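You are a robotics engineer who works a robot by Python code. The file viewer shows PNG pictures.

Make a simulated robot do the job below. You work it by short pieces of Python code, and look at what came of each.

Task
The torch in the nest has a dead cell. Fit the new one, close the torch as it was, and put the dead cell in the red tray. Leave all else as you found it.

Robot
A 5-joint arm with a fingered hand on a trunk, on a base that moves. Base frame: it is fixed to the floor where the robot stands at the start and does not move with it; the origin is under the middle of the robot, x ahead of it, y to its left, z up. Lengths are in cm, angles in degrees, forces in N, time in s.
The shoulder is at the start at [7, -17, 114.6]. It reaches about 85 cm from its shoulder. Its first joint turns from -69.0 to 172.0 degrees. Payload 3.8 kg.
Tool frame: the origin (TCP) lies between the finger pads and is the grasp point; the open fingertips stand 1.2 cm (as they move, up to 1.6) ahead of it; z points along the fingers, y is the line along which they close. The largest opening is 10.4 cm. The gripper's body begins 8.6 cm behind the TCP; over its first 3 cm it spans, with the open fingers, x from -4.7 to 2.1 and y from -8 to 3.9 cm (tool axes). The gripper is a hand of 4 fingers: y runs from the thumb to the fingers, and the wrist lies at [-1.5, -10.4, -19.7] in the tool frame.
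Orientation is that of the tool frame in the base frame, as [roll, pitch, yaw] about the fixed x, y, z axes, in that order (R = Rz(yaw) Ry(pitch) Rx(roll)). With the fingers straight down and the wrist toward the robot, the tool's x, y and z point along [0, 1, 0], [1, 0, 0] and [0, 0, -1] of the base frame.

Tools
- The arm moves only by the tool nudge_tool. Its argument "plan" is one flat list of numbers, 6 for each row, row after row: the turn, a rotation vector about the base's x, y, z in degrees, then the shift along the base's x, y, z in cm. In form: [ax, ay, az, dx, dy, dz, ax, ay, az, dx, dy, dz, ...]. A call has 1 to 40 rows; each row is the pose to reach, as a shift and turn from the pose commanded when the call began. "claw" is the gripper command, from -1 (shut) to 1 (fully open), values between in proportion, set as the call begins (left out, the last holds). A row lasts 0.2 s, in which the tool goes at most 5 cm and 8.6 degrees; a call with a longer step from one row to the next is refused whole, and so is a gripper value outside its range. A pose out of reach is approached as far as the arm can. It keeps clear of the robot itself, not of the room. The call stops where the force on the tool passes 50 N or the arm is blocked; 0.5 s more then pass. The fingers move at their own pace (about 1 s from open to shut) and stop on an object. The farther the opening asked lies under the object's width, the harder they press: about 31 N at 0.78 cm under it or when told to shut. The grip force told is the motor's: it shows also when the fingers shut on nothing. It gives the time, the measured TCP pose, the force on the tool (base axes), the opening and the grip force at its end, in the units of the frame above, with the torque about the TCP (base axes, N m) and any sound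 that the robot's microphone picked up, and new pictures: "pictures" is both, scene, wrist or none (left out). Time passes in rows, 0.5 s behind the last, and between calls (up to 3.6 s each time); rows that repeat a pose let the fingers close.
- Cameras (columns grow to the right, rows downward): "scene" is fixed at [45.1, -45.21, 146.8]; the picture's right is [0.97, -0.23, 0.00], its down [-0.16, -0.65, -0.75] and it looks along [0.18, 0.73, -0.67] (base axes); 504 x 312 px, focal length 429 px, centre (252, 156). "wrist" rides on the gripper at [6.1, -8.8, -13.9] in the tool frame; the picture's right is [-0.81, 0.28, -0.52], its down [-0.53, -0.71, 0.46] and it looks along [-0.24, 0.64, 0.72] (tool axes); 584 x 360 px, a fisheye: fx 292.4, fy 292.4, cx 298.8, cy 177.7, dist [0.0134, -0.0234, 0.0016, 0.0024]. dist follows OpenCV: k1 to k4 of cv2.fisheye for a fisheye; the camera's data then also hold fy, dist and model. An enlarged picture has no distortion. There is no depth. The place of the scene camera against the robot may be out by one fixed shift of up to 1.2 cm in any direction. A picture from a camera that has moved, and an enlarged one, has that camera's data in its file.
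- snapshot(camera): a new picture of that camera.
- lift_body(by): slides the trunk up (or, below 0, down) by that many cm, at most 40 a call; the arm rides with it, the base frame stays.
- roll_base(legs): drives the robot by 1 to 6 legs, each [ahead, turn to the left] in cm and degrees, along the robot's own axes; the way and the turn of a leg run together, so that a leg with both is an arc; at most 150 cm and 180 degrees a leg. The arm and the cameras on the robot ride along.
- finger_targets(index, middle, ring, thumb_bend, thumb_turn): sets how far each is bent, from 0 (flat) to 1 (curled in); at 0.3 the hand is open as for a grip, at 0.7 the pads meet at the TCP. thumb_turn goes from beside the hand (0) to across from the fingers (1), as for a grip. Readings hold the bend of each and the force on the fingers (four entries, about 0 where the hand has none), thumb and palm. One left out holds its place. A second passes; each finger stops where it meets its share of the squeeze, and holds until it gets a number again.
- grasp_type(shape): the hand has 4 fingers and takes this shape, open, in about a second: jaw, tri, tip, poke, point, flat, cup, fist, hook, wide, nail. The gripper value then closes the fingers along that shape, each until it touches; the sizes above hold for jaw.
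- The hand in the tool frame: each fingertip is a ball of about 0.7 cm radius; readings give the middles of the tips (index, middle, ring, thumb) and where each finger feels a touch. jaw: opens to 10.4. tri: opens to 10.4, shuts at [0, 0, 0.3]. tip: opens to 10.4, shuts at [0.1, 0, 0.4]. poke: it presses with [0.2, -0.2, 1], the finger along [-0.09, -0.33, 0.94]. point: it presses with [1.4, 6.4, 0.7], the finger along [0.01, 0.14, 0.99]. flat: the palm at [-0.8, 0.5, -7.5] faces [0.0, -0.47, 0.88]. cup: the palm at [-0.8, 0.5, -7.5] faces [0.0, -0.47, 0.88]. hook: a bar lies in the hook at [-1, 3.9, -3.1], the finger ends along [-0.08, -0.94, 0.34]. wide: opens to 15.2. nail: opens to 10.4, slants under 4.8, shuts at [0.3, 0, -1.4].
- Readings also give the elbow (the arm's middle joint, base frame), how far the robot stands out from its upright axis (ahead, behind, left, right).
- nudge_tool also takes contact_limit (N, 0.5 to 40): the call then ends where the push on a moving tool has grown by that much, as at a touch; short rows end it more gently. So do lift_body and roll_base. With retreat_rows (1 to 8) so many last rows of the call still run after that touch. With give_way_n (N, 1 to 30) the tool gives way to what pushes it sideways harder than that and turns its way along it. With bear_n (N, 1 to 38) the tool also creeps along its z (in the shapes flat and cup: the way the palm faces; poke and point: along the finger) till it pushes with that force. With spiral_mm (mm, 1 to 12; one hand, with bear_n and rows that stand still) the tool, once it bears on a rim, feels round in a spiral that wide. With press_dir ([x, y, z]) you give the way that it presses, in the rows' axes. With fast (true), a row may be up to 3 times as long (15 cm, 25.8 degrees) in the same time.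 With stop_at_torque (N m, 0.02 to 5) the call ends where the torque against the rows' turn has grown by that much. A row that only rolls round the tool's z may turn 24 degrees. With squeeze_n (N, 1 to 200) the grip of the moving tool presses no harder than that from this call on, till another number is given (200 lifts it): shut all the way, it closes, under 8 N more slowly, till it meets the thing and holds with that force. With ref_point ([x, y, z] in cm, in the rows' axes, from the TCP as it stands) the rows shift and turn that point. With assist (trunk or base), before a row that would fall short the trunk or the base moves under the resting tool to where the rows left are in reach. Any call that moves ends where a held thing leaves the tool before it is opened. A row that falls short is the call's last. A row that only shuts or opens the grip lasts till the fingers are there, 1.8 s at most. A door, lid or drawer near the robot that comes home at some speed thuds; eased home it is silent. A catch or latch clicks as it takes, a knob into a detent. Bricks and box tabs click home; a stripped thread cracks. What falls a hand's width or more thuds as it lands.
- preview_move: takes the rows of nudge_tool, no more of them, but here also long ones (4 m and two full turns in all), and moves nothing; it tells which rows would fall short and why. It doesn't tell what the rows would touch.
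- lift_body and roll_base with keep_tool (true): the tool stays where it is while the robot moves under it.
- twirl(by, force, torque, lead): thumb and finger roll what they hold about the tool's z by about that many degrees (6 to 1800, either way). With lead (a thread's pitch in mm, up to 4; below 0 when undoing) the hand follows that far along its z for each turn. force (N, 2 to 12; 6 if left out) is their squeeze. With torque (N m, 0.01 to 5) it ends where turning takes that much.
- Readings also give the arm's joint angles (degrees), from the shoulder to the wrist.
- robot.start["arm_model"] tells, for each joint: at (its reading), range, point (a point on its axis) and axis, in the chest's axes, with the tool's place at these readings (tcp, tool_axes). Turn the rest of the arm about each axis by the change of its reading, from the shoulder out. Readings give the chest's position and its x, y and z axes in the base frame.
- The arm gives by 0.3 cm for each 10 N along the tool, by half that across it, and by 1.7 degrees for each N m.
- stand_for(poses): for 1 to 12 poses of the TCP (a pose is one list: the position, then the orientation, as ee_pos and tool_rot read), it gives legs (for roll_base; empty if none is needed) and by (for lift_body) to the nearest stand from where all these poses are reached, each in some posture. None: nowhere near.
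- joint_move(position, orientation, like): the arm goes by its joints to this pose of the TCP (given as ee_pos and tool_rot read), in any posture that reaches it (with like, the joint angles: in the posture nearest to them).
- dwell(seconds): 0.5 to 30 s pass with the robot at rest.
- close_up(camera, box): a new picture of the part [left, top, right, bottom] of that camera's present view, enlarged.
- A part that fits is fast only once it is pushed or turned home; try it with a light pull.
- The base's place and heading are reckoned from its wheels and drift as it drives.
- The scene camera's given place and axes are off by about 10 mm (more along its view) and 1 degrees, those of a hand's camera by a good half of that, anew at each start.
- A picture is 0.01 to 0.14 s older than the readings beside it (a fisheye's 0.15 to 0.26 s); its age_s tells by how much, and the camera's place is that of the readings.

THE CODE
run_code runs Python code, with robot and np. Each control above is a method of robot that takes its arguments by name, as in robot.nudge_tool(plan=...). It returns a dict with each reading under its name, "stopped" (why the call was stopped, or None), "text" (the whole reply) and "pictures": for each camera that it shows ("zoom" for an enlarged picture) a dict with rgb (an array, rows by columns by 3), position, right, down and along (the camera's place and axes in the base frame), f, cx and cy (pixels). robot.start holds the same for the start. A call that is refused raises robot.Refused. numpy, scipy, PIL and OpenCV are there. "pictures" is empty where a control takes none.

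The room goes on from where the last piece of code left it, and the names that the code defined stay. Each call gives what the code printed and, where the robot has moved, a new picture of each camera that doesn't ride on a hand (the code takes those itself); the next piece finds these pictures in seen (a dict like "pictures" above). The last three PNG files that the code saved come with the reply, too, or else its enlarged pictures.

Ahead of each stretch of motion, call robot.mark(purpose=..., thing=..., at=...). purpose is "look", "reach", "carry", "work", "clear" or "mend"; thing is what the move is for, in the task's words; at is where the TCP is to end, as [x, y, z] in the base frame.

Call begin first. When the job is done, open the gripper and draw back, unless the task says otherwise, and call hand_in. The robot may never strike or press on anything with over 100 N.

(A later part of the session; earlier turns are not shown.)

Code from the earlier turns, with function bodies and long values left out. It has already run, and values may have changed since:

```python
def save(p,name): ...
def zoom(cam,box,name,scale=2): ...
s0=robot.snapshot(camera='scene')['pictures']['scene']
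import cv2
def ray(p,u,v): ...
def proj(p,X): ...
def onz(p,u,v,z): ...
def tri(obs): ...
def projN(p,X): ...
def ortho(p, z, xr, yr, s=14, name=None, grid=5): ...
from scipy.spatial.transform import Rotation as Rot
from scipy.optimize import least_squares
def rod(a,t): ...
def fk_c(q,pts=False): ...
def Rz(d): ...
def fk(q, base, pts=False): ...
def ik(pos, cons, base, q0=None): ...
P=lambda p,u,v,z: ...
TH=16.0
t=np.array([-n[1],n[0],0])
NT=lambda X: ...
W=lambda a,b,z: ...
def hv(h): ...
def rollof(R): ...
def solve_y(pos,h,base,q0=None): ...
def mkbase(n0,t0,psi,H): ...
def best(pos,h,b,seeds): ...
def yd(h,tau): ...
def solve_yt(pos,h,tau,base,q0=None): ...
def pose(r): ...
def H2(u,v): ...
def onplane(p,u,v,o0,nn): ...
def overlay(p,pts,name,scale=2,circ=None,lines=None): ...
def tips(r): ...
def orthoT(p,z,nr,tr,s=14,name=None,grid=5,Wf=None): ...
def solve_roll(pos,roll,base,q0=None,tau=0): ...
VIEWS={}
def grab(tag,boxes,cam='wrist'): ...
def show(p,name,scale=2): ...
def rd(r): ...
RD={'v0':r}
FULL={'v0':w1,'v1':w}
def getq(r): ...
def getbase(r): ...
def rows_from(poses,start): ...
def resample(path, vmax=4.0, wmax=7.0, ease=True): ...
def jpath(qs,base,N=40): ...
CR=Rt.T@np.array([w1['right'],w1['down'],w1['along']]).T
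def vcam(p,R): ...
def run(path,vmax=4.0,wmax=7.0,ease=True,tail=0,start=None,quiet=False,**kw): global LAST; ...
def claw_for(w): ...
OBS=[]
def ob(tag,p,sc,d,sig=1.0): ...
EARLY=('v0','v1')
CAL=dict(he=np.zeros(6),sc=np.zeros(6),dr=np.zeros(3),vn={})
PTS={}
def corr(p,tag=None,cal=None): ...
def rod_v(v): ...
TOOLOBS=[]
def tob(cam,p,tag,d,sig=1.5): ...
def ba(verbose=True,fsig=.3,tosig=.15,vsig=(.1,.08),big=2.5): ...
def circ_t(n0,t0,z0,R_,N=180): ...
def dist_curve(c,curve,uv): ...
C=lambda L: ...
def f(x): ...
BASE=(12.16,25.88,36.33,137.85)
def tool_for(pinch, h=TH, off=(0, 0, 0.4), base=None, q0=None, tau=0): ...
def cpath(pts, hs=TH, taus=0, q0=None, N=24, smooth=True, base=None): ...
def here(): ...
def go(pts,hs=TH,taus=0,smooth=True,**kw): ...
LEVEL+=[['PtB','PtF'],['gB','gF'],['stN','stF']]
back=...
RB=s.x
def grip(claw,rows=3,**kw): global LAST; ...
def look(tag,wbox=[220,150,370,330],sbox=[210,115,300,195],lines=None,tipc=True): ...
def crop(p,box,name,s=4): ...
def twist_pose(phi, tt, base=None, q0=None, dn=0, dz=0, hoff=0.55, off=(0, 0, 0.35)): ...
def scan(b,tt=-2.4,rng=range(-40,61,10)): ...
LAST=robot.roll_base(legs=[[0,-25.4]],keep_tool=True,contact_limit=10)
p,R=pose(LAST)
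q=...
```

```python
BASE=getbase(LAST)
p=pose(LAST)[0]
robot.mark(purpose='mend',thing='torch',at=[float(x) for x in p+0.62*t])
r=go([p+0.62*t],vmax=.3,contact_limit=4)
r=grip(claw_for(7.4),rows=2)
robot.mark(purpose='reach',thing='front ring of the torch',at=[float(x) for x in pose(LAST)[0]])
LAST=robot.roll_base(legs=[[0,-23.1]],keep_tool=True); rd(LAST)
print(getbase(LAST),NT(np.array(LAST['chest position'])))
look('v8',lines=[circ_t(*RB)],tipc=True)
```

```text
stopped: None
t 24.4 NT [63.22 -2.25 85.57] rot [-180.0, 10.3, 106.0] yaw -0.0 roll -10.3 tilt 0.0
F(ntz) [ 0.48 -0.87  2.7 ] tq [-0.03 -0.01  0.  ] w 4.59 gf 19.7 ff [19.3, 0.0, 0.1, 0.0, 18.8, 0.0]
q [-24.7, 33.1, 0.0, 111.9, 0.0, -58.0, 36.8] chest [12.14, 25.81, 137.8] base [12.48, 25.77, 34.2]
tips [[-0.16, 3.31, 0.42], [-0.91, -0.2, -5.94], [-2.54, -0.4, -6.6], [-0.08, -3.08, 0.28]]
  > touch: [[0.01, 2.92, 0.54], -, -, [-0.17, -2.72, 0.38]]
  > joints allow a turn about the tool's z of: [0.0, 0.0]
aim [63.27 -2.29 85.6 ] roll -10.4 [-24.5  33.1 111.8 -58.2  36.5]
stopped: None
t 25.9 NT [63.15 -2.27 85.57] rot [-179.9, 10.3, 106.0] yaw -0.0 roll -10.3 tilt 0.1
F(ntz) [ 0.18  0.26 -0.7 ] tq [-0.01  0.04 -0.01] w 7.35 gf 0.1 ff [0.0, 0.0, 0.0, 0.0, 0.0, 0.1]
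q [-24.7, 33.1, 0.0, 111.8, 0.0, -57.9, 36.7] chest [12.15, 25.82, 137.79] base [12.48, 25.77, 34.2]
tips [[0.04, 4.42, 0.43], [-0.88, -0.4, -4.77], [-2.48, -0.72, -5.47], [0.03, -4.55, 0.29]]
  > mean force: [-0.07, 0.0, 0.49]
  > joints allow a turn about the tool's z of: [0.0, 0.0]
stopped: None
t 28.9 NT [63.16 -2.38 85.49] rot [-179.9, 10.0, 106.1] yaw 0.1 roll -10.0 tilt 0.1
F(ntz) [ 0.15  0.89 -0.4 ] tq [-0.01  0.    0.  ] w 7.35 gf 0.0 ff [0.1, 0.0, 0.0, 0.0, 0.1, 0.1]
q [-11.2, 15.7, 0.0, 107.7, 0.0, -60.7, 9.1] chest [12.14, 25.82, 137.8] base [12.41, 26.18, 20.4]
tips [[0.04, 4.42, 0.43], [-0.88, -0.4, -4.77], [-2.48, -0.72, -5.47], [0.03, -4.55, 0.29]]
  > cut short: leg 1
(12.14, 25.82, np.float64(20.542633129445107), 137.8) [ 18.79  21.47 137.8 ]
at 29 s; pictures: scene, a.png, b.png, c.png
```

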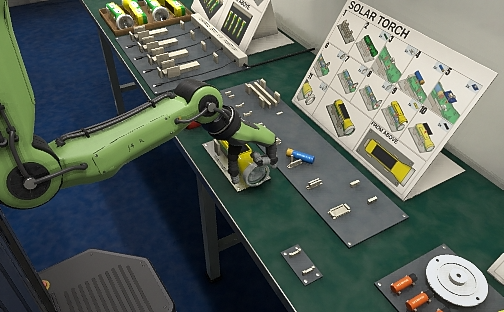

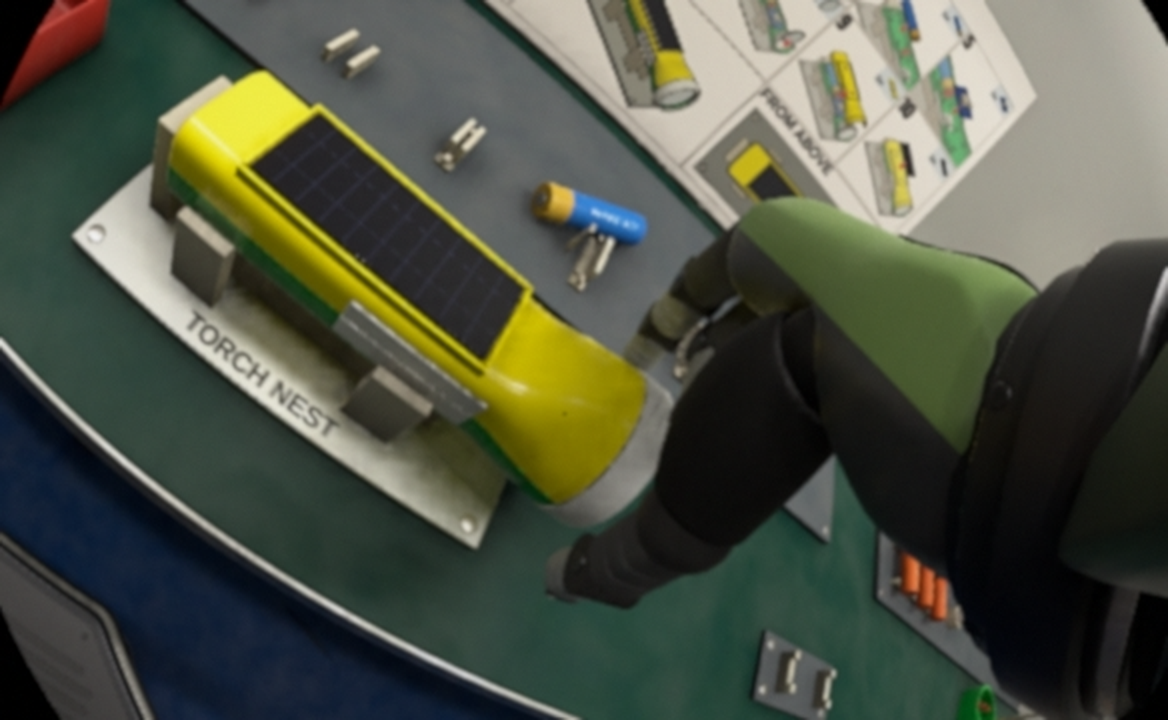

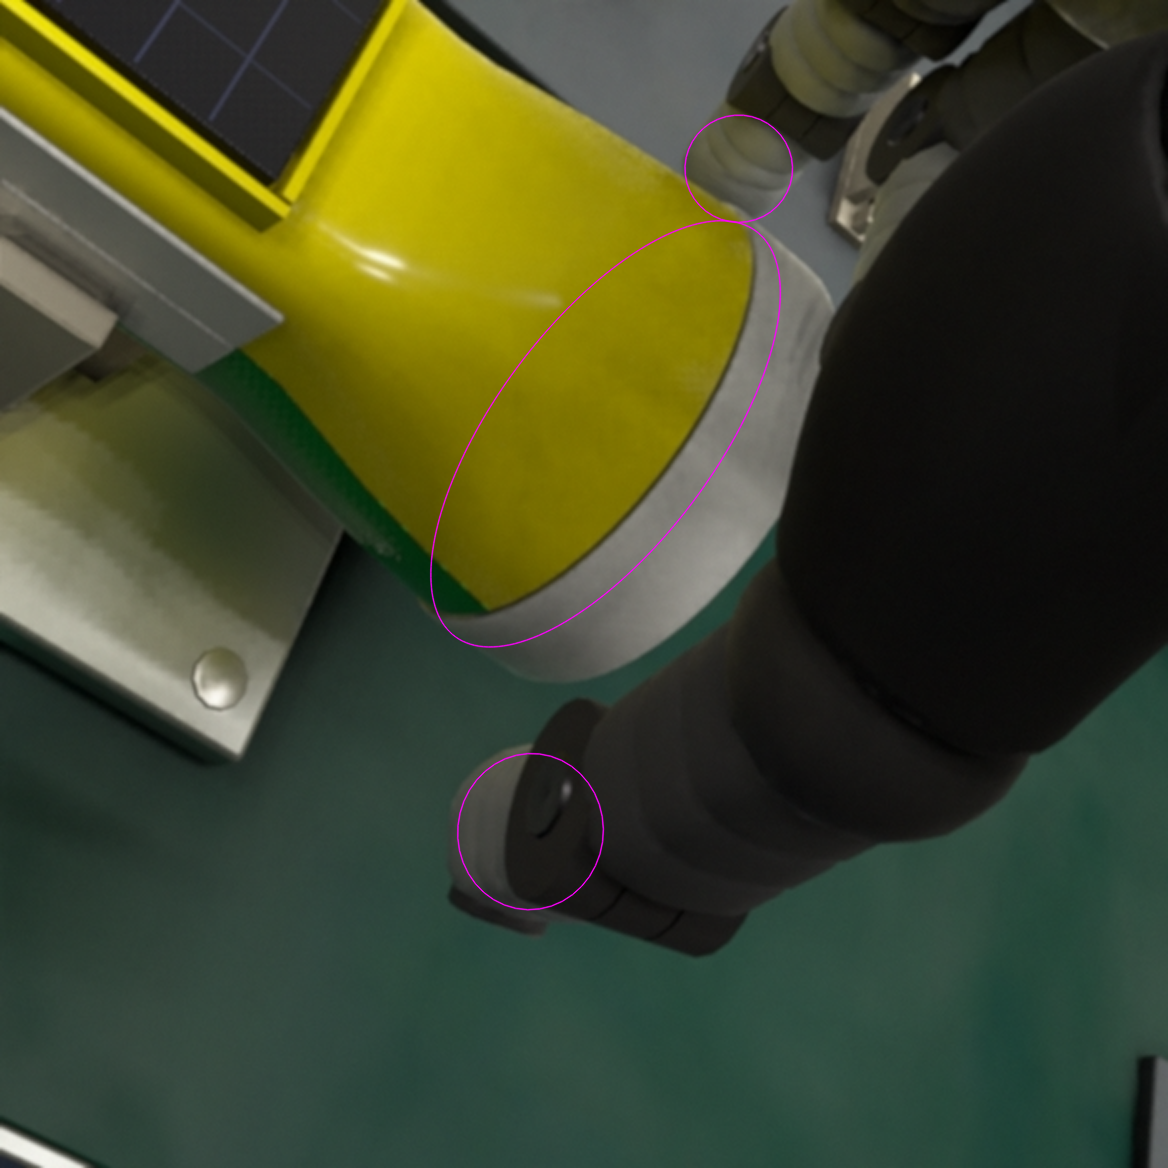

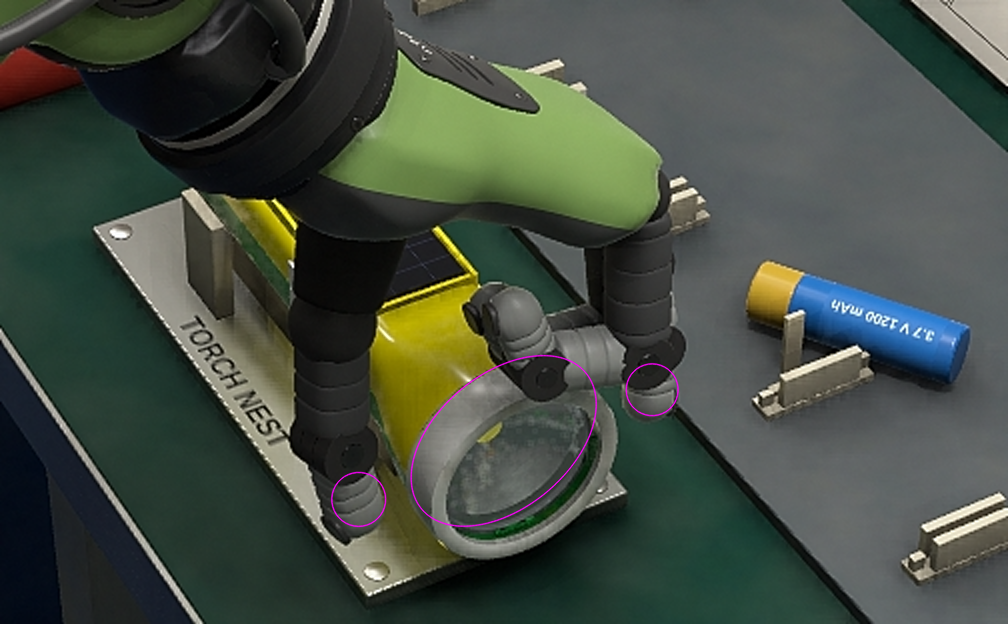

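```python
LAST=robot.roll_base(legs=[[0,-9.6]],keep_tool=True); rd(LAST)
print(getbase(LAST),NT(np.array(LAST['chest position'])))
look('v9',lines=[circ_t(*RB)],tipc=True)
```

```text
stopped: None
t 30.6 NT [63.24 -2.4  85.5 ] rot [-179.8, 9.6, 106.5] yaw 0.5 roll -9.6 tilt 0.2
F(ntz) [ 0.7 -0.1  0. ] tq [-0.03  0.02  0.01] w 7.35 gf 0.1 ff [0.1, 0.0, 0.0, 0.0, 0.0, 0.0]
q [-7.6, 10.2, 0.0, 105.7, 0.0, -61.3, 1.0] chest [12.14, 25.84, 137.8] base [12.5, 25.66, 15.9]
tips [[0.04, 4.42, 0.43], [-0.88, -0.4, -4.77], [-2.48, -0.72, -5.47], [0.03, -4.55, 0.29]]
  > cut short: leg 1
(12.14, 25.84, np.float64(15.81239538796055), 137.8) [ 18.79  21.49 137.8 ]
at 31 s; pictures: scene, a.png, b.png, c.png
```

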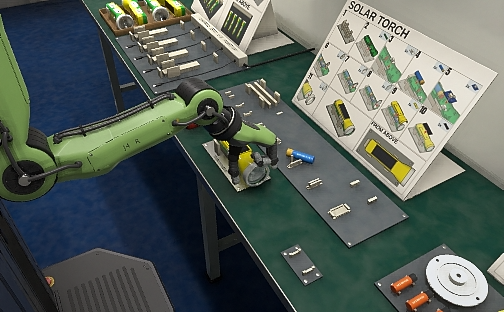

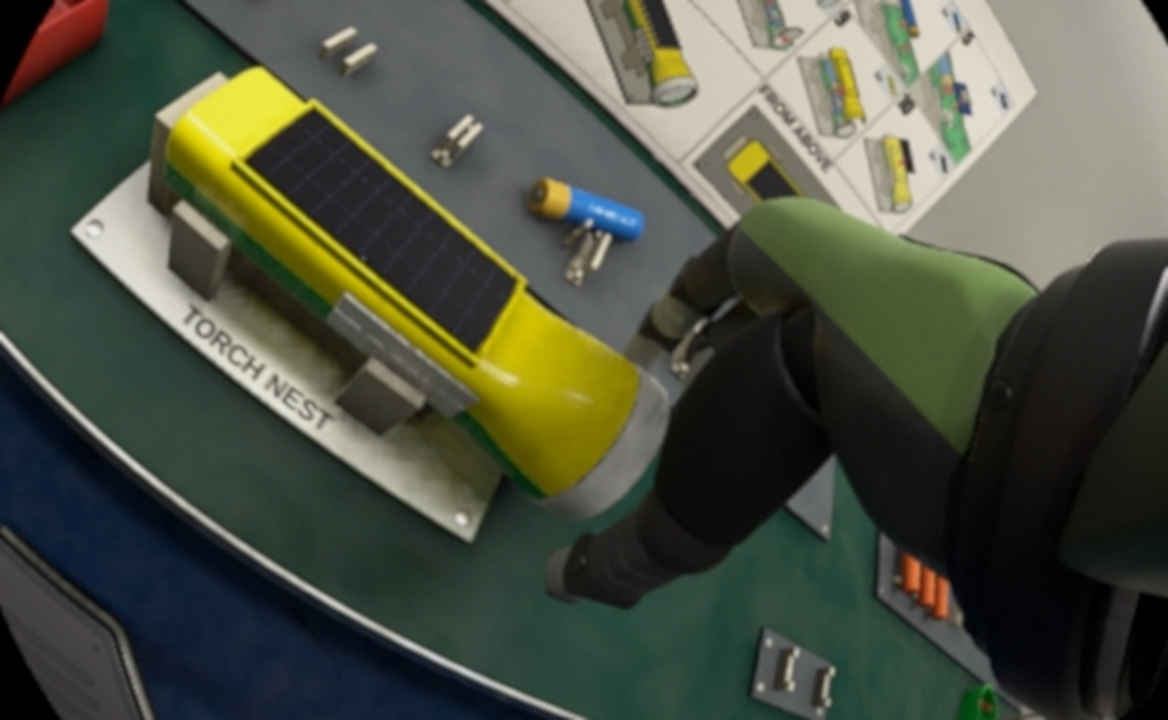

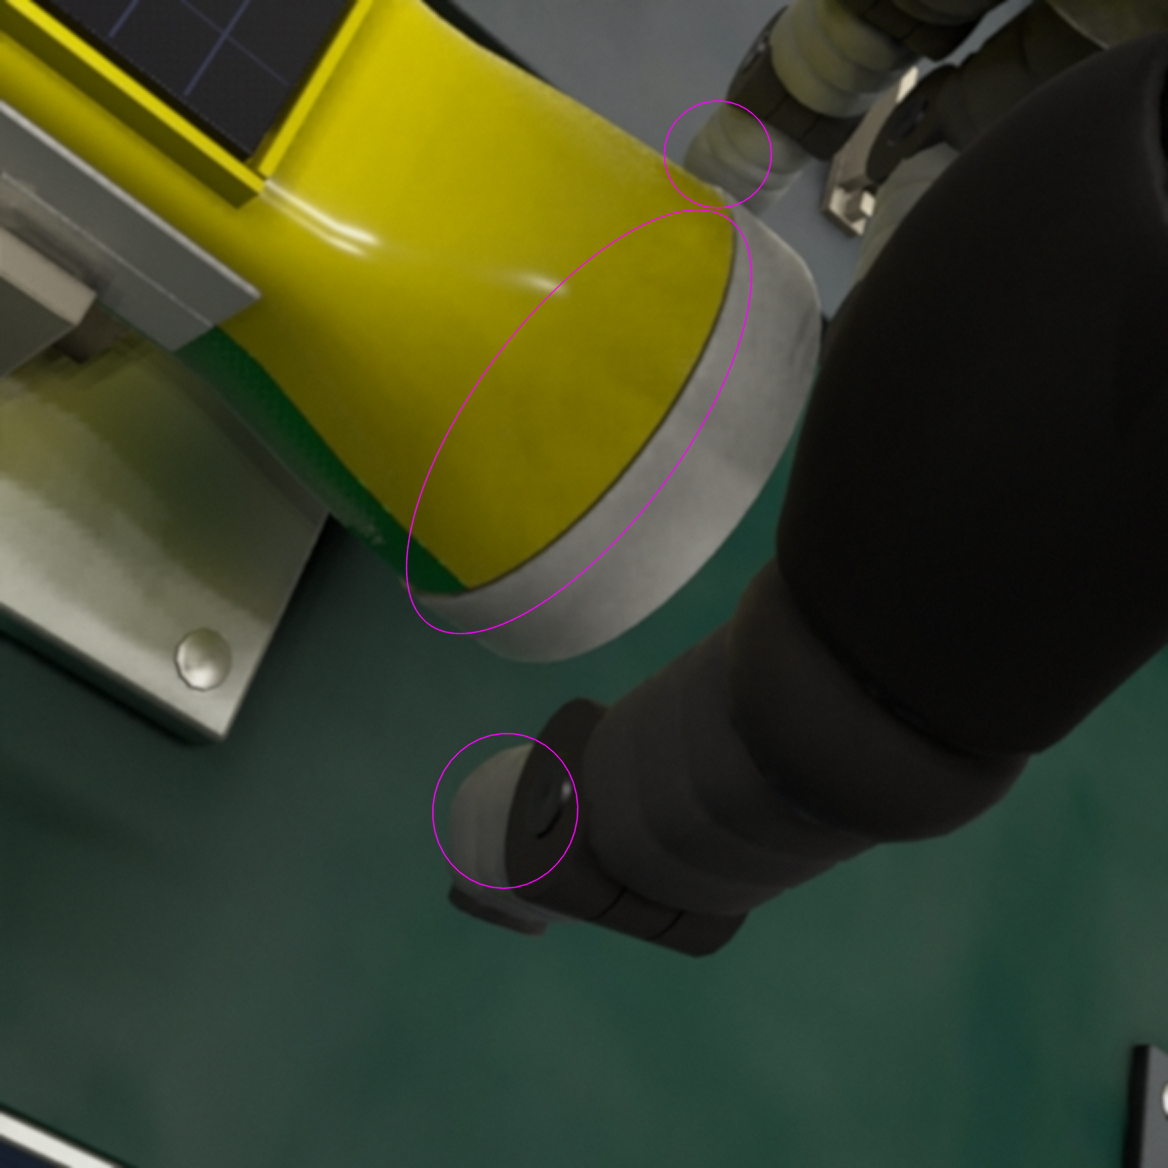

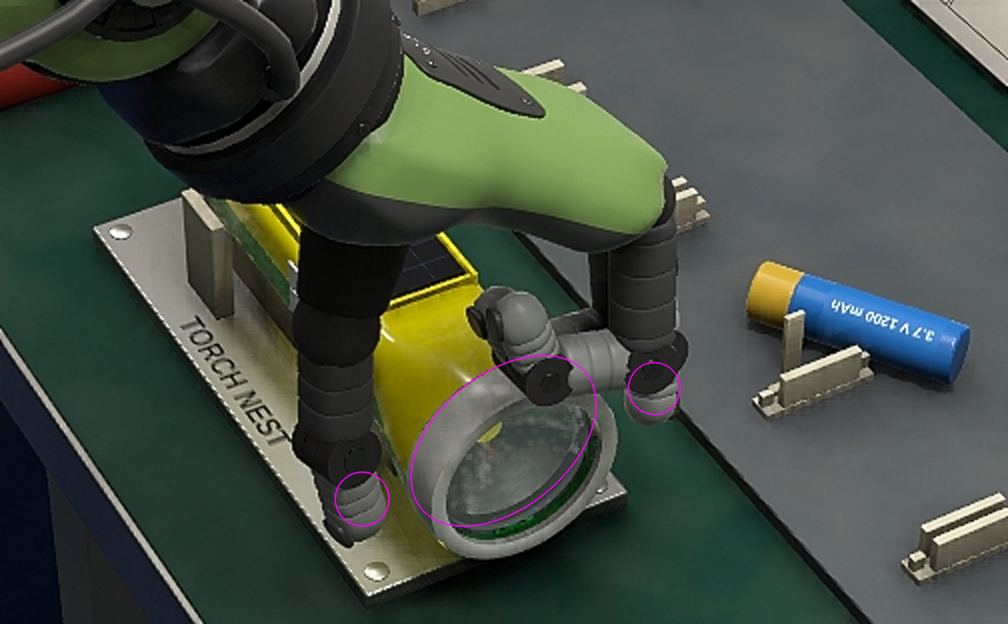

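```python
L=[];Ms=[]
for g in FULL:
    p,R=pose(RD[g]); c=FULL[g]; M=R.T@np.array([c['right'],c['down'],c['along']]).T
    L.append(R.T@(c['position']-p)); Ms.append(M)
    pf,Rf=fk(getq(RD[g]),getbase(RD[g]))
    print(g,L[-1],np.degrees(Rot.from_matrix(M@CR.T).as_rotvec()),'| read-fk',NT(p-pf),'| cam-fk',Rf.T@(c['position']-pf))
CT=np.mean(L,0); CR=Rot.from_matrix(np.array(Ms)).mean().as_matrix(); print(CT,np.std(L,0))
```

```text
v0 [  6.03  -8.76 -13.81] [-0.  0. -0.] | read-fk [-0.06 -0.07  0.03] | cam-fk [  5.95  -8.8  -13.85]
v1 [  6.15  -8.86 -13.83] [ 0.04 -0.12 -0.01] | read-fk [-0.02 -0.1  -0.03] | cam-fk [  6.05  -8.85 -13.8 ]
v2 [  6.04  -8.93 -13.85] [ 0.28 -0.07  0.12] | read-fk [-0.03 -0.   -0.06] | cam-fk [  6.03  -9.01 -13.76]
v3 [  6.15  -8.83 -14.1 ] [ 0.17 -0.1   0.  ] | read-fk [ 0.05  0.03 -0.18] | cam-fk [  6.23  -8.8  -13.94]
v4 [  6.06  -8.99 -13.86] [ 0.27 -0.17 -0.07] | read-fk [ 0.09  0.06 -0.02] | cam-fk [  6.11  -8.92 -13.84]
v5 [  6.06  -8.74 -13.86] [ 0.16  0.06 -0.07] | read-fk [-0.04  0.07  0.02] | cam-fk [  6.11  -8.83 -13.87]
v6 [  6.16  -8.98 -13.75] [ 0.13 -0.13 -0.1 ] | read-fk [0.13 0.05 0.02] | cam-fk [  6.2   -8.86 -13.78]
v7 [  6.01  -9.05 -13.77] [ 0.06 -0.15 -0.12] | read-fk [ 0.06 -0.03 -0.02] | cam-fk [  6.01  -8.97 -13.75]
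v8 [  6.2   -8.95 -13.87] [ 0.02 -0.04 -0.12] | read-fk [ 0.05  0.03 -0.05] | cam-fk [  6.24  -8.86 -13.86]
v9 [  5.96  -9.02 -13.98] [ 0.07 -0.12  0.06] | read-fk [ 0.14  0.05 -0.04] | cam-fk [  6.01  -8.9  -13.94]
[  6.08  -8.91 -13.87] [0.07 0.1  0.1 ]
at 31 s; pictures: none, as the robot has not moved
```

```python
def tool_read(r_,c=None):
    p,R=pose(r_); pf,Rf=fk(getq(r_),getbase(r_)); ps=[p,pf]; Rs=[R,Rf]
    if c is not None:
        Rc=np.array([c['right'],c['down'],c['along']]).T@CR.T; Rs.append(Rc)
    Rm=Rot.from_matrix(np.array(Rs)).mean().as_matrix()
    if c is not None: ps.append(c['position']-Rm@CT)
    return np.mean(ps,0),Rm
def cam_at(pic,p,R,he=None):
    he=CAL['he'] if he is None else he
    M=R@CR; pos=p+R@CT+M@he[:3]; M=M@rod_v(he[3:])
    d=dict(pic); d.update(position=pos,right=M[:,0],down=M[:,1],along=M[:,2]); return d
TR={g:tool_read(RD[g],FULL[g]) for g in FULL}
EPOCH={'v0':0,'v1':0}
def toolpose(g,cal=None):
    cal=cal or CAL; p,R=TR[g]
    if g in cal['vn']: vn=cal['vn'][g]; p=p+vn[:3]; R=rod_v(vn[3:])@R
    if g in EARLY: D=Rz(cal['dr'][2]); p=D@p+np.r_[cal['dr'][:2],0]; R=D@R
    return p,R
def corr(pic,tag,cal=None):
    cal=cal or CAL
    if tag=='s':
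        d=dict(pic); M=np.array([pic['right'],pic['down'],pic['along']]).T
        pos=pic['position']+M@cal['sc'][:3]; M=M@rod_v(cal['sc'][3:]); d.update(position=pos,right=M[:,0],down=M[:,1],along=M[:,2]); return d
    return cam_at(pic,*toolpose(tag,cal),cal['he'])
TO2=[]
for cam,p,u,v,s_,X,g,R in TOOLOBS: TO2.append((cam,p,u,v,s_,R.T@(X-pose(RD[g])[0]),g))
FREE=set()
def ba(verbose=True,big=2.5):
    names=sorted({o[0] for o in OBS}); names=[k for k in names if len({o[1] for o in OBS if o[0]==k})>=2]
    tags=sorted(({o[1] for o in OBS}|{o[6] for o in TO2})-{'s'})
    O=[o for o in OBS if o[0] in names]
    X0=[PTS[k] if k in PTS else tri([(corr(o[2],o[1]),o[3],o[4]) for o in O if o[0]==k])[0] for k in names]
    G=18
    x0=np.r_[CAL['he'],CAL['sc'],CAL['dr'],CAL['to'],np.concatenate([CAL['vn'].get(g,np.zeros(6)) for g in tags]),np.ravel(X0)]
    def un(x):
        return dict(he=x[:6],sc=x[6:12],dr=x[12:15],to=x[15:18],vn={g:x[G+6*i:G+6+6*i] for i,g in enumerate(tags)}),x[G+6*len(tags):].reshape(-1,3)
    groups={}
    for j,o in enumerate(O): groups.setdefault(id(o[2]),[]).append(j)
    ni=np.array([names.index(o[0]) for o in O]); UV=np.array([o[3:5] for o in O]); SG=np.array([o[5] for o in O])[:,None]
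    LV=[[names.index(k) for k in L if k in names] for L in LEVEL]
    def f(x):
        cal,Xs=un(x); E=np.zeros((len(O),2))
        for js in groups.values():
            c=corr(O[js[0]][2],O[js[0]][1],cal); u,v=projN(c,Xs[ni[js]]); E[js]=np.c_[u,v]
        out=list(((E-UV)/SG).ravel())
        for cam,p,u,v,s,Xt,g in TO2:
            pp,R=toolpose(g,cal)
            out+=list((proj(corr(p,'s' if cam=='s' else g,cal),pp+R@(Xt+cal['to']))-[u,v])/s)
        out+=list(cal['he']/[.6,.6,1.2,.7,.7,.7])+list(cal['sc']/[1.2,1.2,2,1,1,1])+list(cal['dr']/[1,1,1.5])+list(cal['to']/.08)
        for g in tags: out+=list(cal['vn'][g]/([1,1,.07,.06,.06,1] if g in FREE else np.repeat([.07,.06],3)))
        for L in LV:
            if len(L)>1: z=Xs[L,2]; out+=list((z-z.mean())/.02)
        return np.array(out)
    s=least_squares(f,x0,loss='soft_l1',f_scale=2,max_nfev=15)
    cal,Xs=un(s.x); vn=dict(CAL['vn']); vn.update(cal['vn']); cal['vn']=vn; CAL.update(cal); PTS.update(dict(zip(names,Xs)))
    sd=np.sqrt(np.diag(np.linalg.inv(s.jac.T@s.jac))); res=s.fun[:2*len(O)].reshape(-1,2)
    if verbose:
        print('he',cal['he'],'+-',sd[:6]); print('sc',cal['sc']); print('dr',cal['dr'],'to',cal['to'],'rms %.2f cost %.1f'%(np.sqrt((res**2).mean()),s.cost))
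        print('big',[(o[0],o[1],e.round(1)) for o,e in zip(O,res) if np.linalg.norm(e)>big])
        print('tool res',np.round(s.fun[2*len(O):2*len(O)+2*len(TO2)],1))
        print({g:cal['vn'][g].round(2).tolist() for g in tags})
    return names
def tob(cam,p,tag,d,sig=1.5):
    for i,(u,v) in d.items(): TO2.append((cam,p,*H2(u,v),sig,np.array(RD[tag]['fingertips'][i]),tag))
ob('v5',VIEWS['v5'][0],2,dict(nsFN=(230,707),ncFN=(247,785),PtF=(107,388)))
ob('v5',FULL['v5'],2,dict(nsBN=(99,242),ncBN=(76,244),stN=(160,132),stF=(227,86),post=(601,238)),.6)
CAL['vn']={}
names=ba()
for k in ('ncFN','ncBN','pFN','pFF','gF','stN','stF','post','SLn','SRn'): print(k,NT(PTS[k]))
bk=[(corr(p,g),uv) for p,g,uv in back]
s=least_squares(lambda x:np.concatenate([dist_curve(c,circ_t(*x),uv) for c,uv in bk]),RB); RB=s.x; print('ring',RB,np.abs(s.fun).max())
```

```text
he [-0.14  0.17 -1.82 -0.17 -0.68  0.12] +- [0.09 0.09 0.1  0.12 0.13 0.13]
sc [ 0.77  1.6  -1.22  0.25  0.05 -0.22]
dr [ 0.22 -0.66 -0.8 ] to [-0.01 -0.02 -0.02] rms 0.67 cost 59.2
big [('post', 'v5', array([-3.4, -1.3]))]
tool res [ 0.5 -0.9  0.6  0.2 -0.6  0.4 -0.3 -0.1 -0.1 -0.1 -0.8 -0.4 -0.2  0.1
  0.2  0.4 -0.6  0.3  1.2 -3.2 -0.5  0.8 -0.1 -1.9 -1.   1.   0.9  0.8
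 -0.7 -0.5  0.1  0.9 -0.7 -0.2]
{'v0': [0.02, 0.01, -0.01, -0.03, 0.01, 0.01], 'v1': [-0.02, -0.01, 0.01, 0.01, 0.03, -0.01], 'v2': [0.05, -0.04, -0.03, -0.01, -0.03, -0.02], 'v3': [0.02, 0.03, -0.03, 0.05, -0.05, -0.02], 'v4': [-0.06, 0.02, 0.05, 0.03, -0.0, 0.01], 'v5': [-0.01, 0.0, 0.01, -0.02, 0.02, 0.05]}
ncFN [59.12 -1.69 80.63]
ncBN [59.14 16.2  80.64]
pFN [61.77  2.86 86.47]
pFF [64.86  2.86 86.46]
gF [61.2   1.92 85.55]
stN [61.9  14.91 85.15]
stF [64.71 14.89 85.16]
post [74.23  0.38 82.73]
SLn [71.26 34.51 80.63]
SRn [ 71.15 -23.98  80.64]
ring [63.26 -1.89 84.67  2.85] 1.3996336279557164
at 31 s; pictures: none, as the robot has not moved
```

```python
def gray(p):
    if 'g' not in p: p['g']=cv2.cvtColor(p['rgb'],cv2.COLOR_RGB2GRAY).astype('f4')
    return p['g']
def raysN(c,u,v):
    return (u-c['cx'])[...,None]/c['f']*c['right']+(v-c['cy'])[...,None]/c['f']*c['down']+c['along']
def warp_patch(cur,ref,X,h):
    u0,v0=proj(cur,X); uu,vv=np.meshgrid(np.round(u0)+np.arange(-h,h+1),np.round(v0)+np.arange(-h,h+1))
    d=raysN(cur,uu,vv); Pn=cur['position']+d*((X[2]-cur['position'][2])/d[...,2])[...,None]
    u,v=projN(ref,Pn); g=gray(ref)
    if u.min()<0 or v.min()<0 or u.max()>g.shape[1]-1 or v.max()>g.shape[0]-1: return None
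    return cv2.remap(g,u.astype('f4'),v.astype('f4'),cv2.INTER_LINEAR)
def inside(c,X,m):
    if (X-c['position'])@c['along']<2: return False
    u,v=proj(c,X); Hh,Ww=c['rgb'].shape[:2]; return m<u<Ww-m and m<v<Hh-m
def match(cur,ref,X,h=14,S=20):
    if not inside(cur,X,h+4): return None
    T=warp_patch(cur,ref,X,h)
    if T is None or T.std()<3: return None
    u0,v0=proj(cur,X); iu,iv=int(round(u0)),int(round(v0)); g=gray(cur)
    a,b=max(iu-h-S,0),max(iv-h-S,0); I=g[b:iv+h+S+1,a:iu+h+S+1]
    m=cv2.matchTemplate(I,T,cv2.TM_CCOEFF_NORMED); j,i=np.unravel_index(m.argmax(),m.shape)
    if not(0<i<m.shape[1]-1 and 0<j<m.shape[0]-1): return None
    du=.5*(m[j,i-1]-m[j,i+1])/(m[j,i-1]-2*m[j,i]+m[j,i+1]); dv=.5*(m[j-1,i]-m[j+1,i])/(m[j-1,i]-2*m[j,i]+m[j+1,i])
    return u0+a+i+du+h-iu,v0+b+j+dv+h-iv,m[j,i]
def static_ok(X):
    a,b,z=NT(X)
    if 61.05<a<66 and -5<b<14.7 and z>81.2: return False      # torch
    if z>85.4 or z<80.1 or a>86: return False
    if 73.8<a<80 and -4<b<4.5: return False                    # new cell
    if b>22 and a<67.5: return False                           # tray
    return True
MAP=[]
def build(tagA,tagB,idxA,h=12):
    As=[corr(VIEWS[tagA][i],tagA) for i in idxA]; Bs=[corr(p,tagB) for p in VIEWS[tagB] if p['position'][0]!=s0['position'][0]]
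    for A_ in As:
        cs=cv2.goodFeaturesToTrack(gray(A_),80,.02,14,blockSize=7)
        for u,v in cs[:,0]:
            if not(h+4<u<580-h and h+4<v<580-h): continue
            best=(0,)
            for z in np.arange(80.2,87.6,.1):
                X=onz(A_,u,v,z)
                for B_ in Bs:
                    if not inside(B_,X,20): continue
                    T=warp_patch(A_,B_,X,h)
                    if T is None: continue
                    iu,iv=int(round(u)),int(round(v)); I=gray(A_)[iv-h:iv+h+1,iu-h:iu+h+1]
                    sc=np.corrcoef(T.ravel(),I.ravel())[0,1]
                    if sc>best[0]: best=(sc,X,B_)
                    break
            if best[0]>.93 and static_ok(best[1]) and all(np.linalg.norm(best[1]-m['X'])>.3 for m in MAP):
                MAP.append(dict(X=best[1],refs=[A_,best[2]],sc=best[0]))
build('v4','v3',[1,2,3,4,0])
print(len(MAP)); print(np.array([NT(m['X']) for m in MAP]).round(1).tolist())
```

```text
39
[[59.9, 8.3, 80.8], [60.0, 7.6, 80.8], [59.6, 8.3, 80.7], [59.5, 6.3, 80.8], [59.5, 7.1, 80.7], [59.2, -1.6, 80.7], [59.6, 5.8, 80.8], [59.5, 5.0, 80.8], [60.1, 7.1, 80.7], [59.5, 6.6, 80.7], [60.1, 4.7, 80.7], [60.9, 4.9, 84.2], [60.6, 5.0, 84.2], [60.7, -1.6, 80.6], [59.8, 8.0, 80.8], [73.2, 15.5, 81.5], [59.2, 16.2, 80.6], [81.2, 20.9, 81.9], [59.6, 8.6, 80.8], [59.9, 15.3, 80.7], [61.8, 14.8, 81.0], [83.6, 21.7, 81.9], [60.6, 10.5, 80.7], [72.9, -1.2, 82.0], [73.2, 7.4, 82.0], [72.7, 7.2, 80.9], [75.2, 8.0, 82.0], [72.4, -0.4, 80.9], [73.2, 14.2, 81.5], [81.4, 18.0, 80.7], [82.7, 17.5, 80.7], [75.2, 15.3, 81.5], [73.2, 21.3, 81.4], [75.2, 13.9, 81.5], [83.0, 20.9, 81.9], [84.5, 21.9, 83.0], [73.1, 25.4, 81.5], [84.3, 23.8, 83.0], [62.6, -19.3, 80.2]]
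at 31 s; pictures: none, as the robot has not moved
```

```python
def wviews(tag): return [p for p in VIEWS[tag] if abs(p['position'][2]-146.8)>1e-6]
AUTO={}
for i,m in enumerate(MAP):
    k='m%d'%i; A_=m['refs'][0]; u,v=proj(A_,m['X'])
    raw=[p for p in VIEWS['v4'] if p['rgb'] is A_['rgb']][0]
    OBS.append((k,'v4',raw,u,v,.7)); PTS[k]=m['X']; AUTO[k]=[('v4',raw)]
    for g in ('v3','v5','v1','v2'):
        for p in wviews(g):
            o=match(corr(p,g),A_,m['X'],h=10,S=5)
            if o and o[2]>.9: OBS.append((k,g,p,o[0],o[1],.9)); AUTO[k].append((g,p)); break
LEVEL[2]+=['m%d'%i for i,m in enumerate(MAP) if NT(m['X'])[0]<60.3 and NT(m['X'])[2]<80.9 and 4<NT(m['X'])[1]<9]
OBS[:]=[o for o in OBS if not(o[0]=='post' and o[1]=='v5')]
names=ba()
for k in ('ncFN','ncBN','pFN','pFF','gF','stN','stF','post','SLn','SRn'): print(k,NT(PTS[k]))
bk=[(corr(p,g),uv) for p,g,uv in back]
s=least_squares(lambda x:np.concatenate([dist_curve(c,circ_t(*x),uv) for c,uv in bk]),RB); RB=s.x; print('ring',RB,np.abs(s.fun).max())
def mkmap():
    M=[]
    for k in PTS:
        if k in ('pBF','pBN','pFF','pFN','gB','gF'): continue
        refs=[]
        for o in OBS:
            if o[0]==k and o[1]!='s' and 'model' not in o[2]:
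                c=corr(o[2],o[1]); e=np.array(o[3:5])-proj(c,PTS[k]); 
                if k[0]=='m': c['cx']+=e[0]; c['cy']+=e[1]
                refs.append(c)
        if refs: M.append(dict(k=k,X=PTS[k],refs=refs))
    return M
MAP=mkmap()
DRIFT=np.zeros(3)  # map = Rz(d2)*(read-c)+c+(d0,d1), about the torch
CEN=W(63,0,0)
def to_map(p,R):
    D=Rz(DRIFT[2]); return D@(p-CEN)+CEN+np.r_[DRIFT[:2],0],D@R
def locate(tag,boxes=([30,50,200,230],[130,170,290,330],[150,0,340,170]),free=False,verbose=True,S=22):
    global DRIFT,BASE,TRUE
    RD[tag]=LAST
    pics=[robot.close_up(camera='wrist',box=list(b))['pictures']['zoom'] for b in boxes]
    VIEWS[tag]=VIEWS.get(tag,[])+pics; FULL.setdefault(tag,pics[0])
    pr,Rr=tool_read(LAST,pics[0]); p0_,R0_=to_map(pr,Rr); x=np.zeros(6)
    sig=np.array([.5,.5,.08,.07,.07,.5]) if free else np.array([.12,.12,.08,.07,.07,.12])
    for S_ in (S,6):
        ms=[]
        for pic in pics:
            c=cam_at(pic,p0_+x[:3],rod_v(x[3:])@R0_)
            for m in MAP:
                if not inside(c,m['X'],16): continue
                d=m['X']-c['position']; d/=np.linalg.norm(d)
                ref=max(m['refs'],key=lambda r_:d@(m['X']-r_['position'])/np.linalg.norm(m['X']-r_['position']))
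                o=match(c,ref,m['X'],h=11,S=S_)
                if o and o[2]>.85: ms.append((pic,m['X'],o[0],o[1],m['k']))
        def f(x):
            cs={id(pic):cam_at(pic,p0_+x[:3],rod_v(x[3:])@R0_) for pic in pics}
            return np.r_[np.concatenate([(proj(cs[id(pic)],X)-[u,v])/1.0 for pic,X,u,v,k in ms] or [[]]),x/sig]
        s=least_squares(f,x,loss='soft_l1',f_scale=1.0); s=least_squares(f,s.x,loss='cauchy',f_scale=1.5); x=s.x
    e=np.linalg.norm(s.fun[:-6].reshape(-1,2),axis=1)
    p,R=p0_+x[:3],rod_v(x[3:])@R0_
    TR[tag]=(p,R); TRUE=(p,R); locate.ms=ms
    if free:
        DRIFT=DRIFT+[0,0,x[5]]; pm,_=to_map(pr,Rr); DRIFT=DRIFT+np.r_[(p-pm)[:2],0]
    b=getbase(LAST); c,_=to_map(np.array([b[0],b[1],b[3]]),np.eye(3))
    if free or abs(c[2]-BASE[3])>.3: BASE=(c[0],c[1],b[2]+DRIFT[2],c[2])
    if verbose: print('locate',tag,'n',len(ms),'inl',int((e<2).sum()),'med %.2f'%(np.median(e) if len(e) else -1),'corr',NT(x[:3]),x[3:],'-> NT',NT(p),'yaw %.2f roll %.2f tilt %.2f'%(np.degrees(np.arctan2(R[1,1],R[0,1]))-TH,rollof(R),-np.degrees(np.arcsin(R[2,1]))))
    return p,R
locate('v9',free=True,S=30); print(DRIFT,BASE)
pp,RR=TRUE
overlay(corr(VIEWS['v9'][0],'v9'),[],'a.png',circ=[(pp+RR@np.array(LAST['fingertips'][i]),.7) for i in (0,3)],lines=[circ_t(*RB)])
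overlay(corr(VIEWS['v9'][1],'s'),[],'b.png',circ=[(pp+RR@np.array(LAST['fingertips'][i]),.7) for i in (0,3)],lines=[circ_t(*RB)])
```

```text
he [-0.16  0.18 -1.86 -0.12 -0.61  0.13] +- [0.09 0.09 0.09 0.11 0.12 0.12]
sc [ 0.71  1.59 -1.34  0.25  0.1  -0.24]
dr [ 0.2  -0.66 -0.8 ] to [-0.02 -0.02 -0.02] rms 0.53 cost 74.0
big [('pFF', 'v1', array([ 1. , -2.4]))]
tool res [ 0.6 -1.   0.5  0.2 -0.5  0.4 -0.2 -0.1 -0.3 -0.  -0.7 -0.5 -0.3  0.1
  0.2  0.3 -0.7  0.4  1.3 -3.3 -0.6  0.9 -0.  -2.  -1.2  1.1  1.   0.6
 -0.7 -0.6 -0.   0.9 -0.7 -0.2]
{'v0': [0.03, -0.0, -0.01, -0.03, 0.01, 0.01], 'v1': [-0.03, 0.0, 0.01, -0.02, 0.04, -0.01], 'v2': [0.04, -0.05, -0.04, -0.0, -0.02, -0.01], 'v3': [0.03, 0.04, -0.01, 0.06, -0.04, -0.03], 'v4': [-0.06, 0.02, 0.06, 0.04, -0.0, 0.05], 'v5': [-0.01, -0.01, 0.01, -0.01, 0.01, 0.02]}
ncFN [59.13 -1.7  80.63]
ncBN [59.14 16.21 80.65]
pFN [61.78  2.85 86.45]
pFF [64.89  2.85 86.45]
gF [61.22  1.9  85.5 ]
stN [61.91 14.93 85.13]
stF [64.73 14.92 85.13]
post [74.28  0.38 82.72]
SLn [71.29 34.51 80.64]
SRn [ 71.18 -24.02  80.65]
ring [63.28 -1.9  84.66  2.85] 1.646485196275075
locate v9 n 59 inl 58 med 0.25 corr [-0.35 -0.48 -0.02] [-0.12 -0.03 -0.48] -> NT [62.81 -2.93 85.53] yaw -0.09 roll -9.71 tilt 0.17
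[-0.18 -0.55 -0.48] (np.float64(12.031524556215622), np.float64(25.696238629934385), np.float64(15.330836977086026), np.float64(137.8))
at 31 s; pictures: a.png, b.png
```

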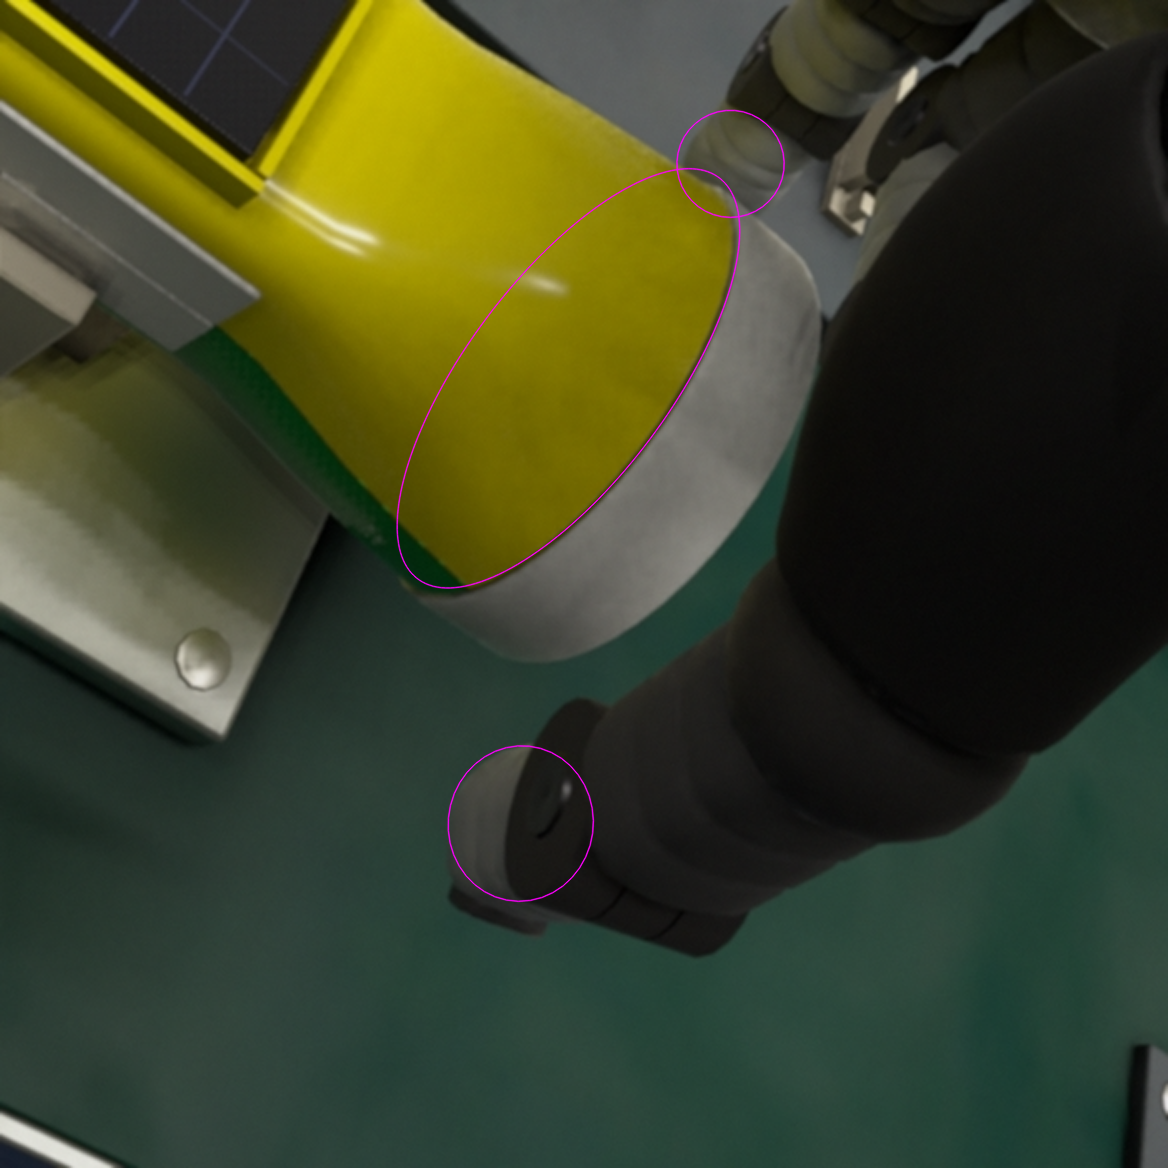

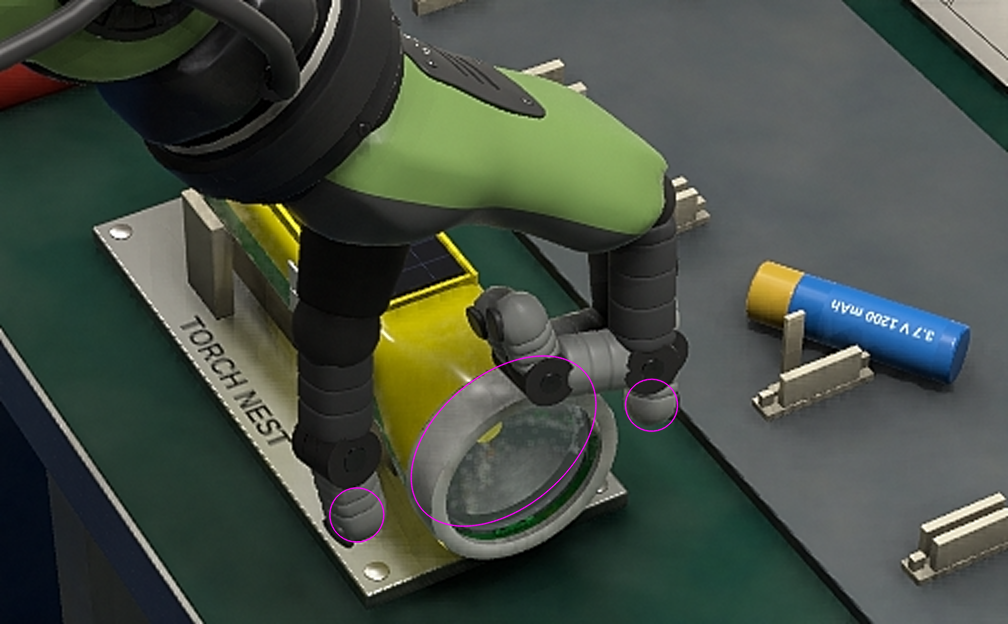

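```python
def after(r_,quiet=False):
    global LAST,TRUE
    LAST=r_; TRUE=to_map(*tool_read(r_))
    if not quiet:
        p,R=TRUE; F=np.array(r_['wrist_force'])
        print('t',r_['t'],'stopped:',r_['stopped'],'| map',NT(p),'yaw %.1f roll %.1f tilt %.1f'%(np.degrees(np.arctan2(R[1,1],R[0,1]))-TH,rollof(R),-np.degrees(np.arcsin(R[2,1]))))
        print('  F',NT(F),'tq',NT(np.array(r_['torque'])),'w',r_['grip_width'],'ff',r_['finger forces'],'q',getq(r_),'H',r_['chest position'][2],'tips',r_['fingertips'][0],r_['fingertips'][3])
        known=('t:','ee_pos','tool_rot','wrist_force','torque','grip_','shape','bend','finger forces','fingertips','joint angles','elbow','trunk travel','robot x','stands out','chest','joints allow')
        for l in r_['text'].split('\n'):
            if l and not l.startswith(known): print('  >',l)
    return r_
def rows_from(poses,start):
    p0,R0_=start; out=[]; D=Rz(-DRIFT[2])
    for p,R in poses:
        out+=list(D@np.degrees(Rot.from_matrix(R@R0_.T).as_rotvec()))+list(D@(p-p0))
    return [float(x) for x in out]
def run(path,vmax=4.0,wmax=7.0,ease=True,tail=0,start=None,**kw):
    rows=resample(path,vmax,wmax,ease); rows+=[rows[-1]]*tail
    assert len(rows)<=40,len(rows)
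    r_=after(robot.nudge_tool(plan=rows_from(rows,start or TRUE),**kw))
    print('  aim',NT(path[-1][0]),'roll %.1f'%rollof(path[-1][1]))
    return r_
def here():
    p,R=TRUE; return p,np.degrees(np.arctan2(R[1,1],R[0,1])),-np.degrees(np.arcsin(R[2,1]))
def go(pts,hs=TH,taus=0,smooth=True,**kw):
    p,h,ta=here(); m=len(pts)
    hs=np.broadcast_to(hs,m).astype(float); h=h+360*np.round((hs[0]-h)/360)
    return run(cpath([p]+list(pts),np.r_[h,hs],np.r_[ta,np.broadcast_to(taus,m)],smooth=smooth),**kw)
def grip(claw,rows=2,**kw):
    return after(robot.nudge_tool(plan=[0.0]*6*rows,claw=claw,**kw))
def look(tag,wbox=[220,150,370,330],sbox=[210,115,300,195],lines=None,tipc=False,free=False,loc=True,full=True):
    if loc: locate(tag,free=free)
    else: RD[tag]=LAST; TR[tag]=TRUE; VIEWS[tag]=[]
    a=robot.close_up(camera='wrist',box=wbox)['pictures']['zoom']; b=robot.close_up(camera='scene',box=sbox)['pictures']['zoom']
    FULL[tag]=robot.snapshot(camera='wrist')['pictures']['wrist']; VIEWS[tag]=[a,b]+VIEWS[tag]
    pp,RR=TRUE; cc=[(pp+RR@np.array(LAST['fingertips'][i]),.7) for i in (0,3)] if tipc else None
    if full: show(FULL[tag],'a.png')
    overlay(corr(a,tag),[],'b.png',circ=cc,lines=lines); overlay(corr(b,'s'),[],'c.png',circ=cc,lines=lines)
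def tpath(phis,tts,hoff=.45,dn=0,dz=0):
    q=getq(LAST); out=[]; ro_=[]
    for phi,tt in zip(phis,np.broadcast_to(tts,len(phis))):
        q,p,R,e,ro=twist_pose(phi,tt,BASE,q,dn,dz,hoff); assert e<.05,(phi,e); out.append((p,R)); ro_.append(ro)
    print('  rolls',np.round(ro_[::max(1,len(ro_)//6)],1)); return out
AXP=W(63.25,0,84.66)
path=[TRUE]+tpath(np.linspace(4,35,12),-2.6)
robot.mark(purpose='reach',thing='front ring of the torch',at=[float(x) for x in path[-1][0]])
r=run(path,vmax=2,claw=claw_for(6.8))
locate('v10')
```

```text
rolls [-9.5 -9.8 -9.9 -9.7 -9.4 -8.8]
t 32.2 stopped: None | map [63.68 -2.33 85.29] yaw 0.2 roll -6.8 tilt 35.1
  F [-0.26  0.18  0.1 ] tq [-0.   -0.01  0.01] w 6.87 ff [0.1, 0.2, 0.0, 0.0, 0.0, 0.0] q [ 16.8   6.8  81.2 -95.7  -7.5] H 137.8 tips [0.0, 4.16, 0.41] [-0.05, -4.24, 0.22]
  aim [63.71 -2.55 85.31] roll -6.9
locate v10 n 29 inl 29 med 0.26 corr [ 0.06 -0.01 -0.04] [-0.01 -0.8   0.16] -> NT [63.78 -2.3  85.21] yaw 0.13 roll -7.10 tilt 34.29
at 32 s; pictures: scene, 113_zoom.png, 114_zoom.png, 115_zoom.png
```

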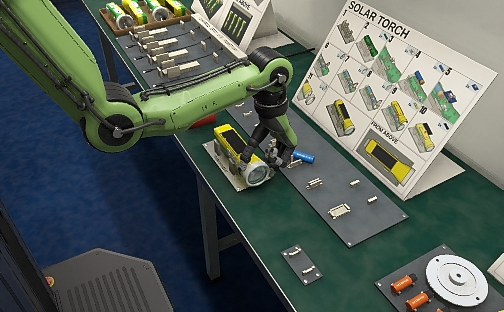

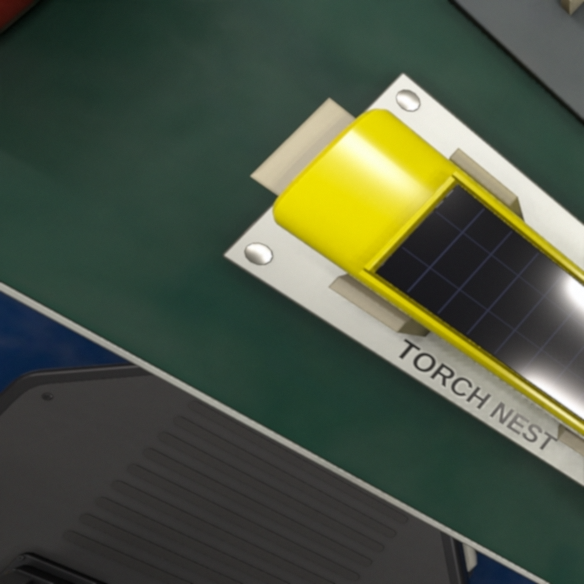

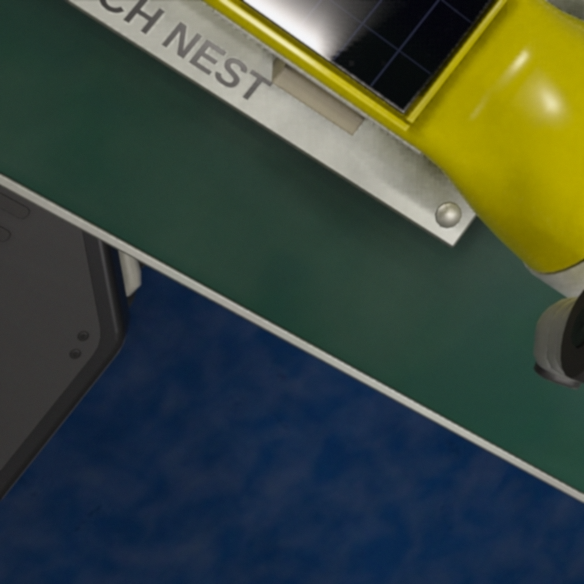

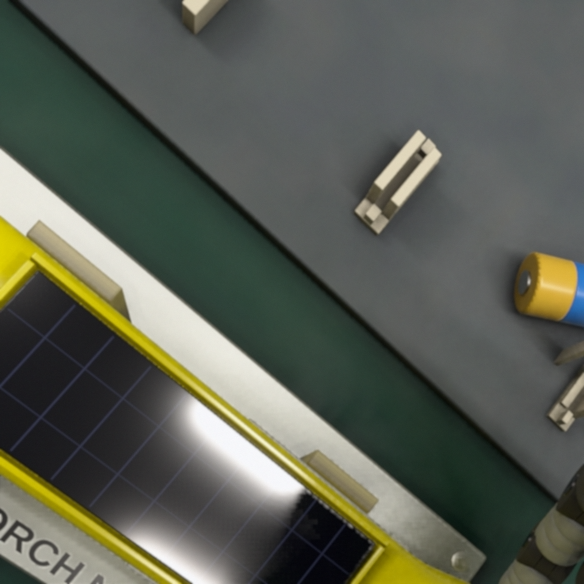

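```python
rr=robot.snapshot(camera='wrist'); print(rr['text'],rr.get('t'))
VIEWS['v10']=[]; locate('v10')
look('v10',loc=False,tipc=True,lines=[circ_t(63.18,*RB[1:])],sbox=[225,125,315,200])
```

```text
taken None
locate v10 n 29 inl 29 med 0.25 corr [ 0.06 -0.01 -0.04] [-0.01 -0.8   0.16] -> NT [63.78 -2.3  85.21] yaw 0.13 roll -7.11 tilt 34.29
at 32 s; pictures: a.png, b.png, c.png
```

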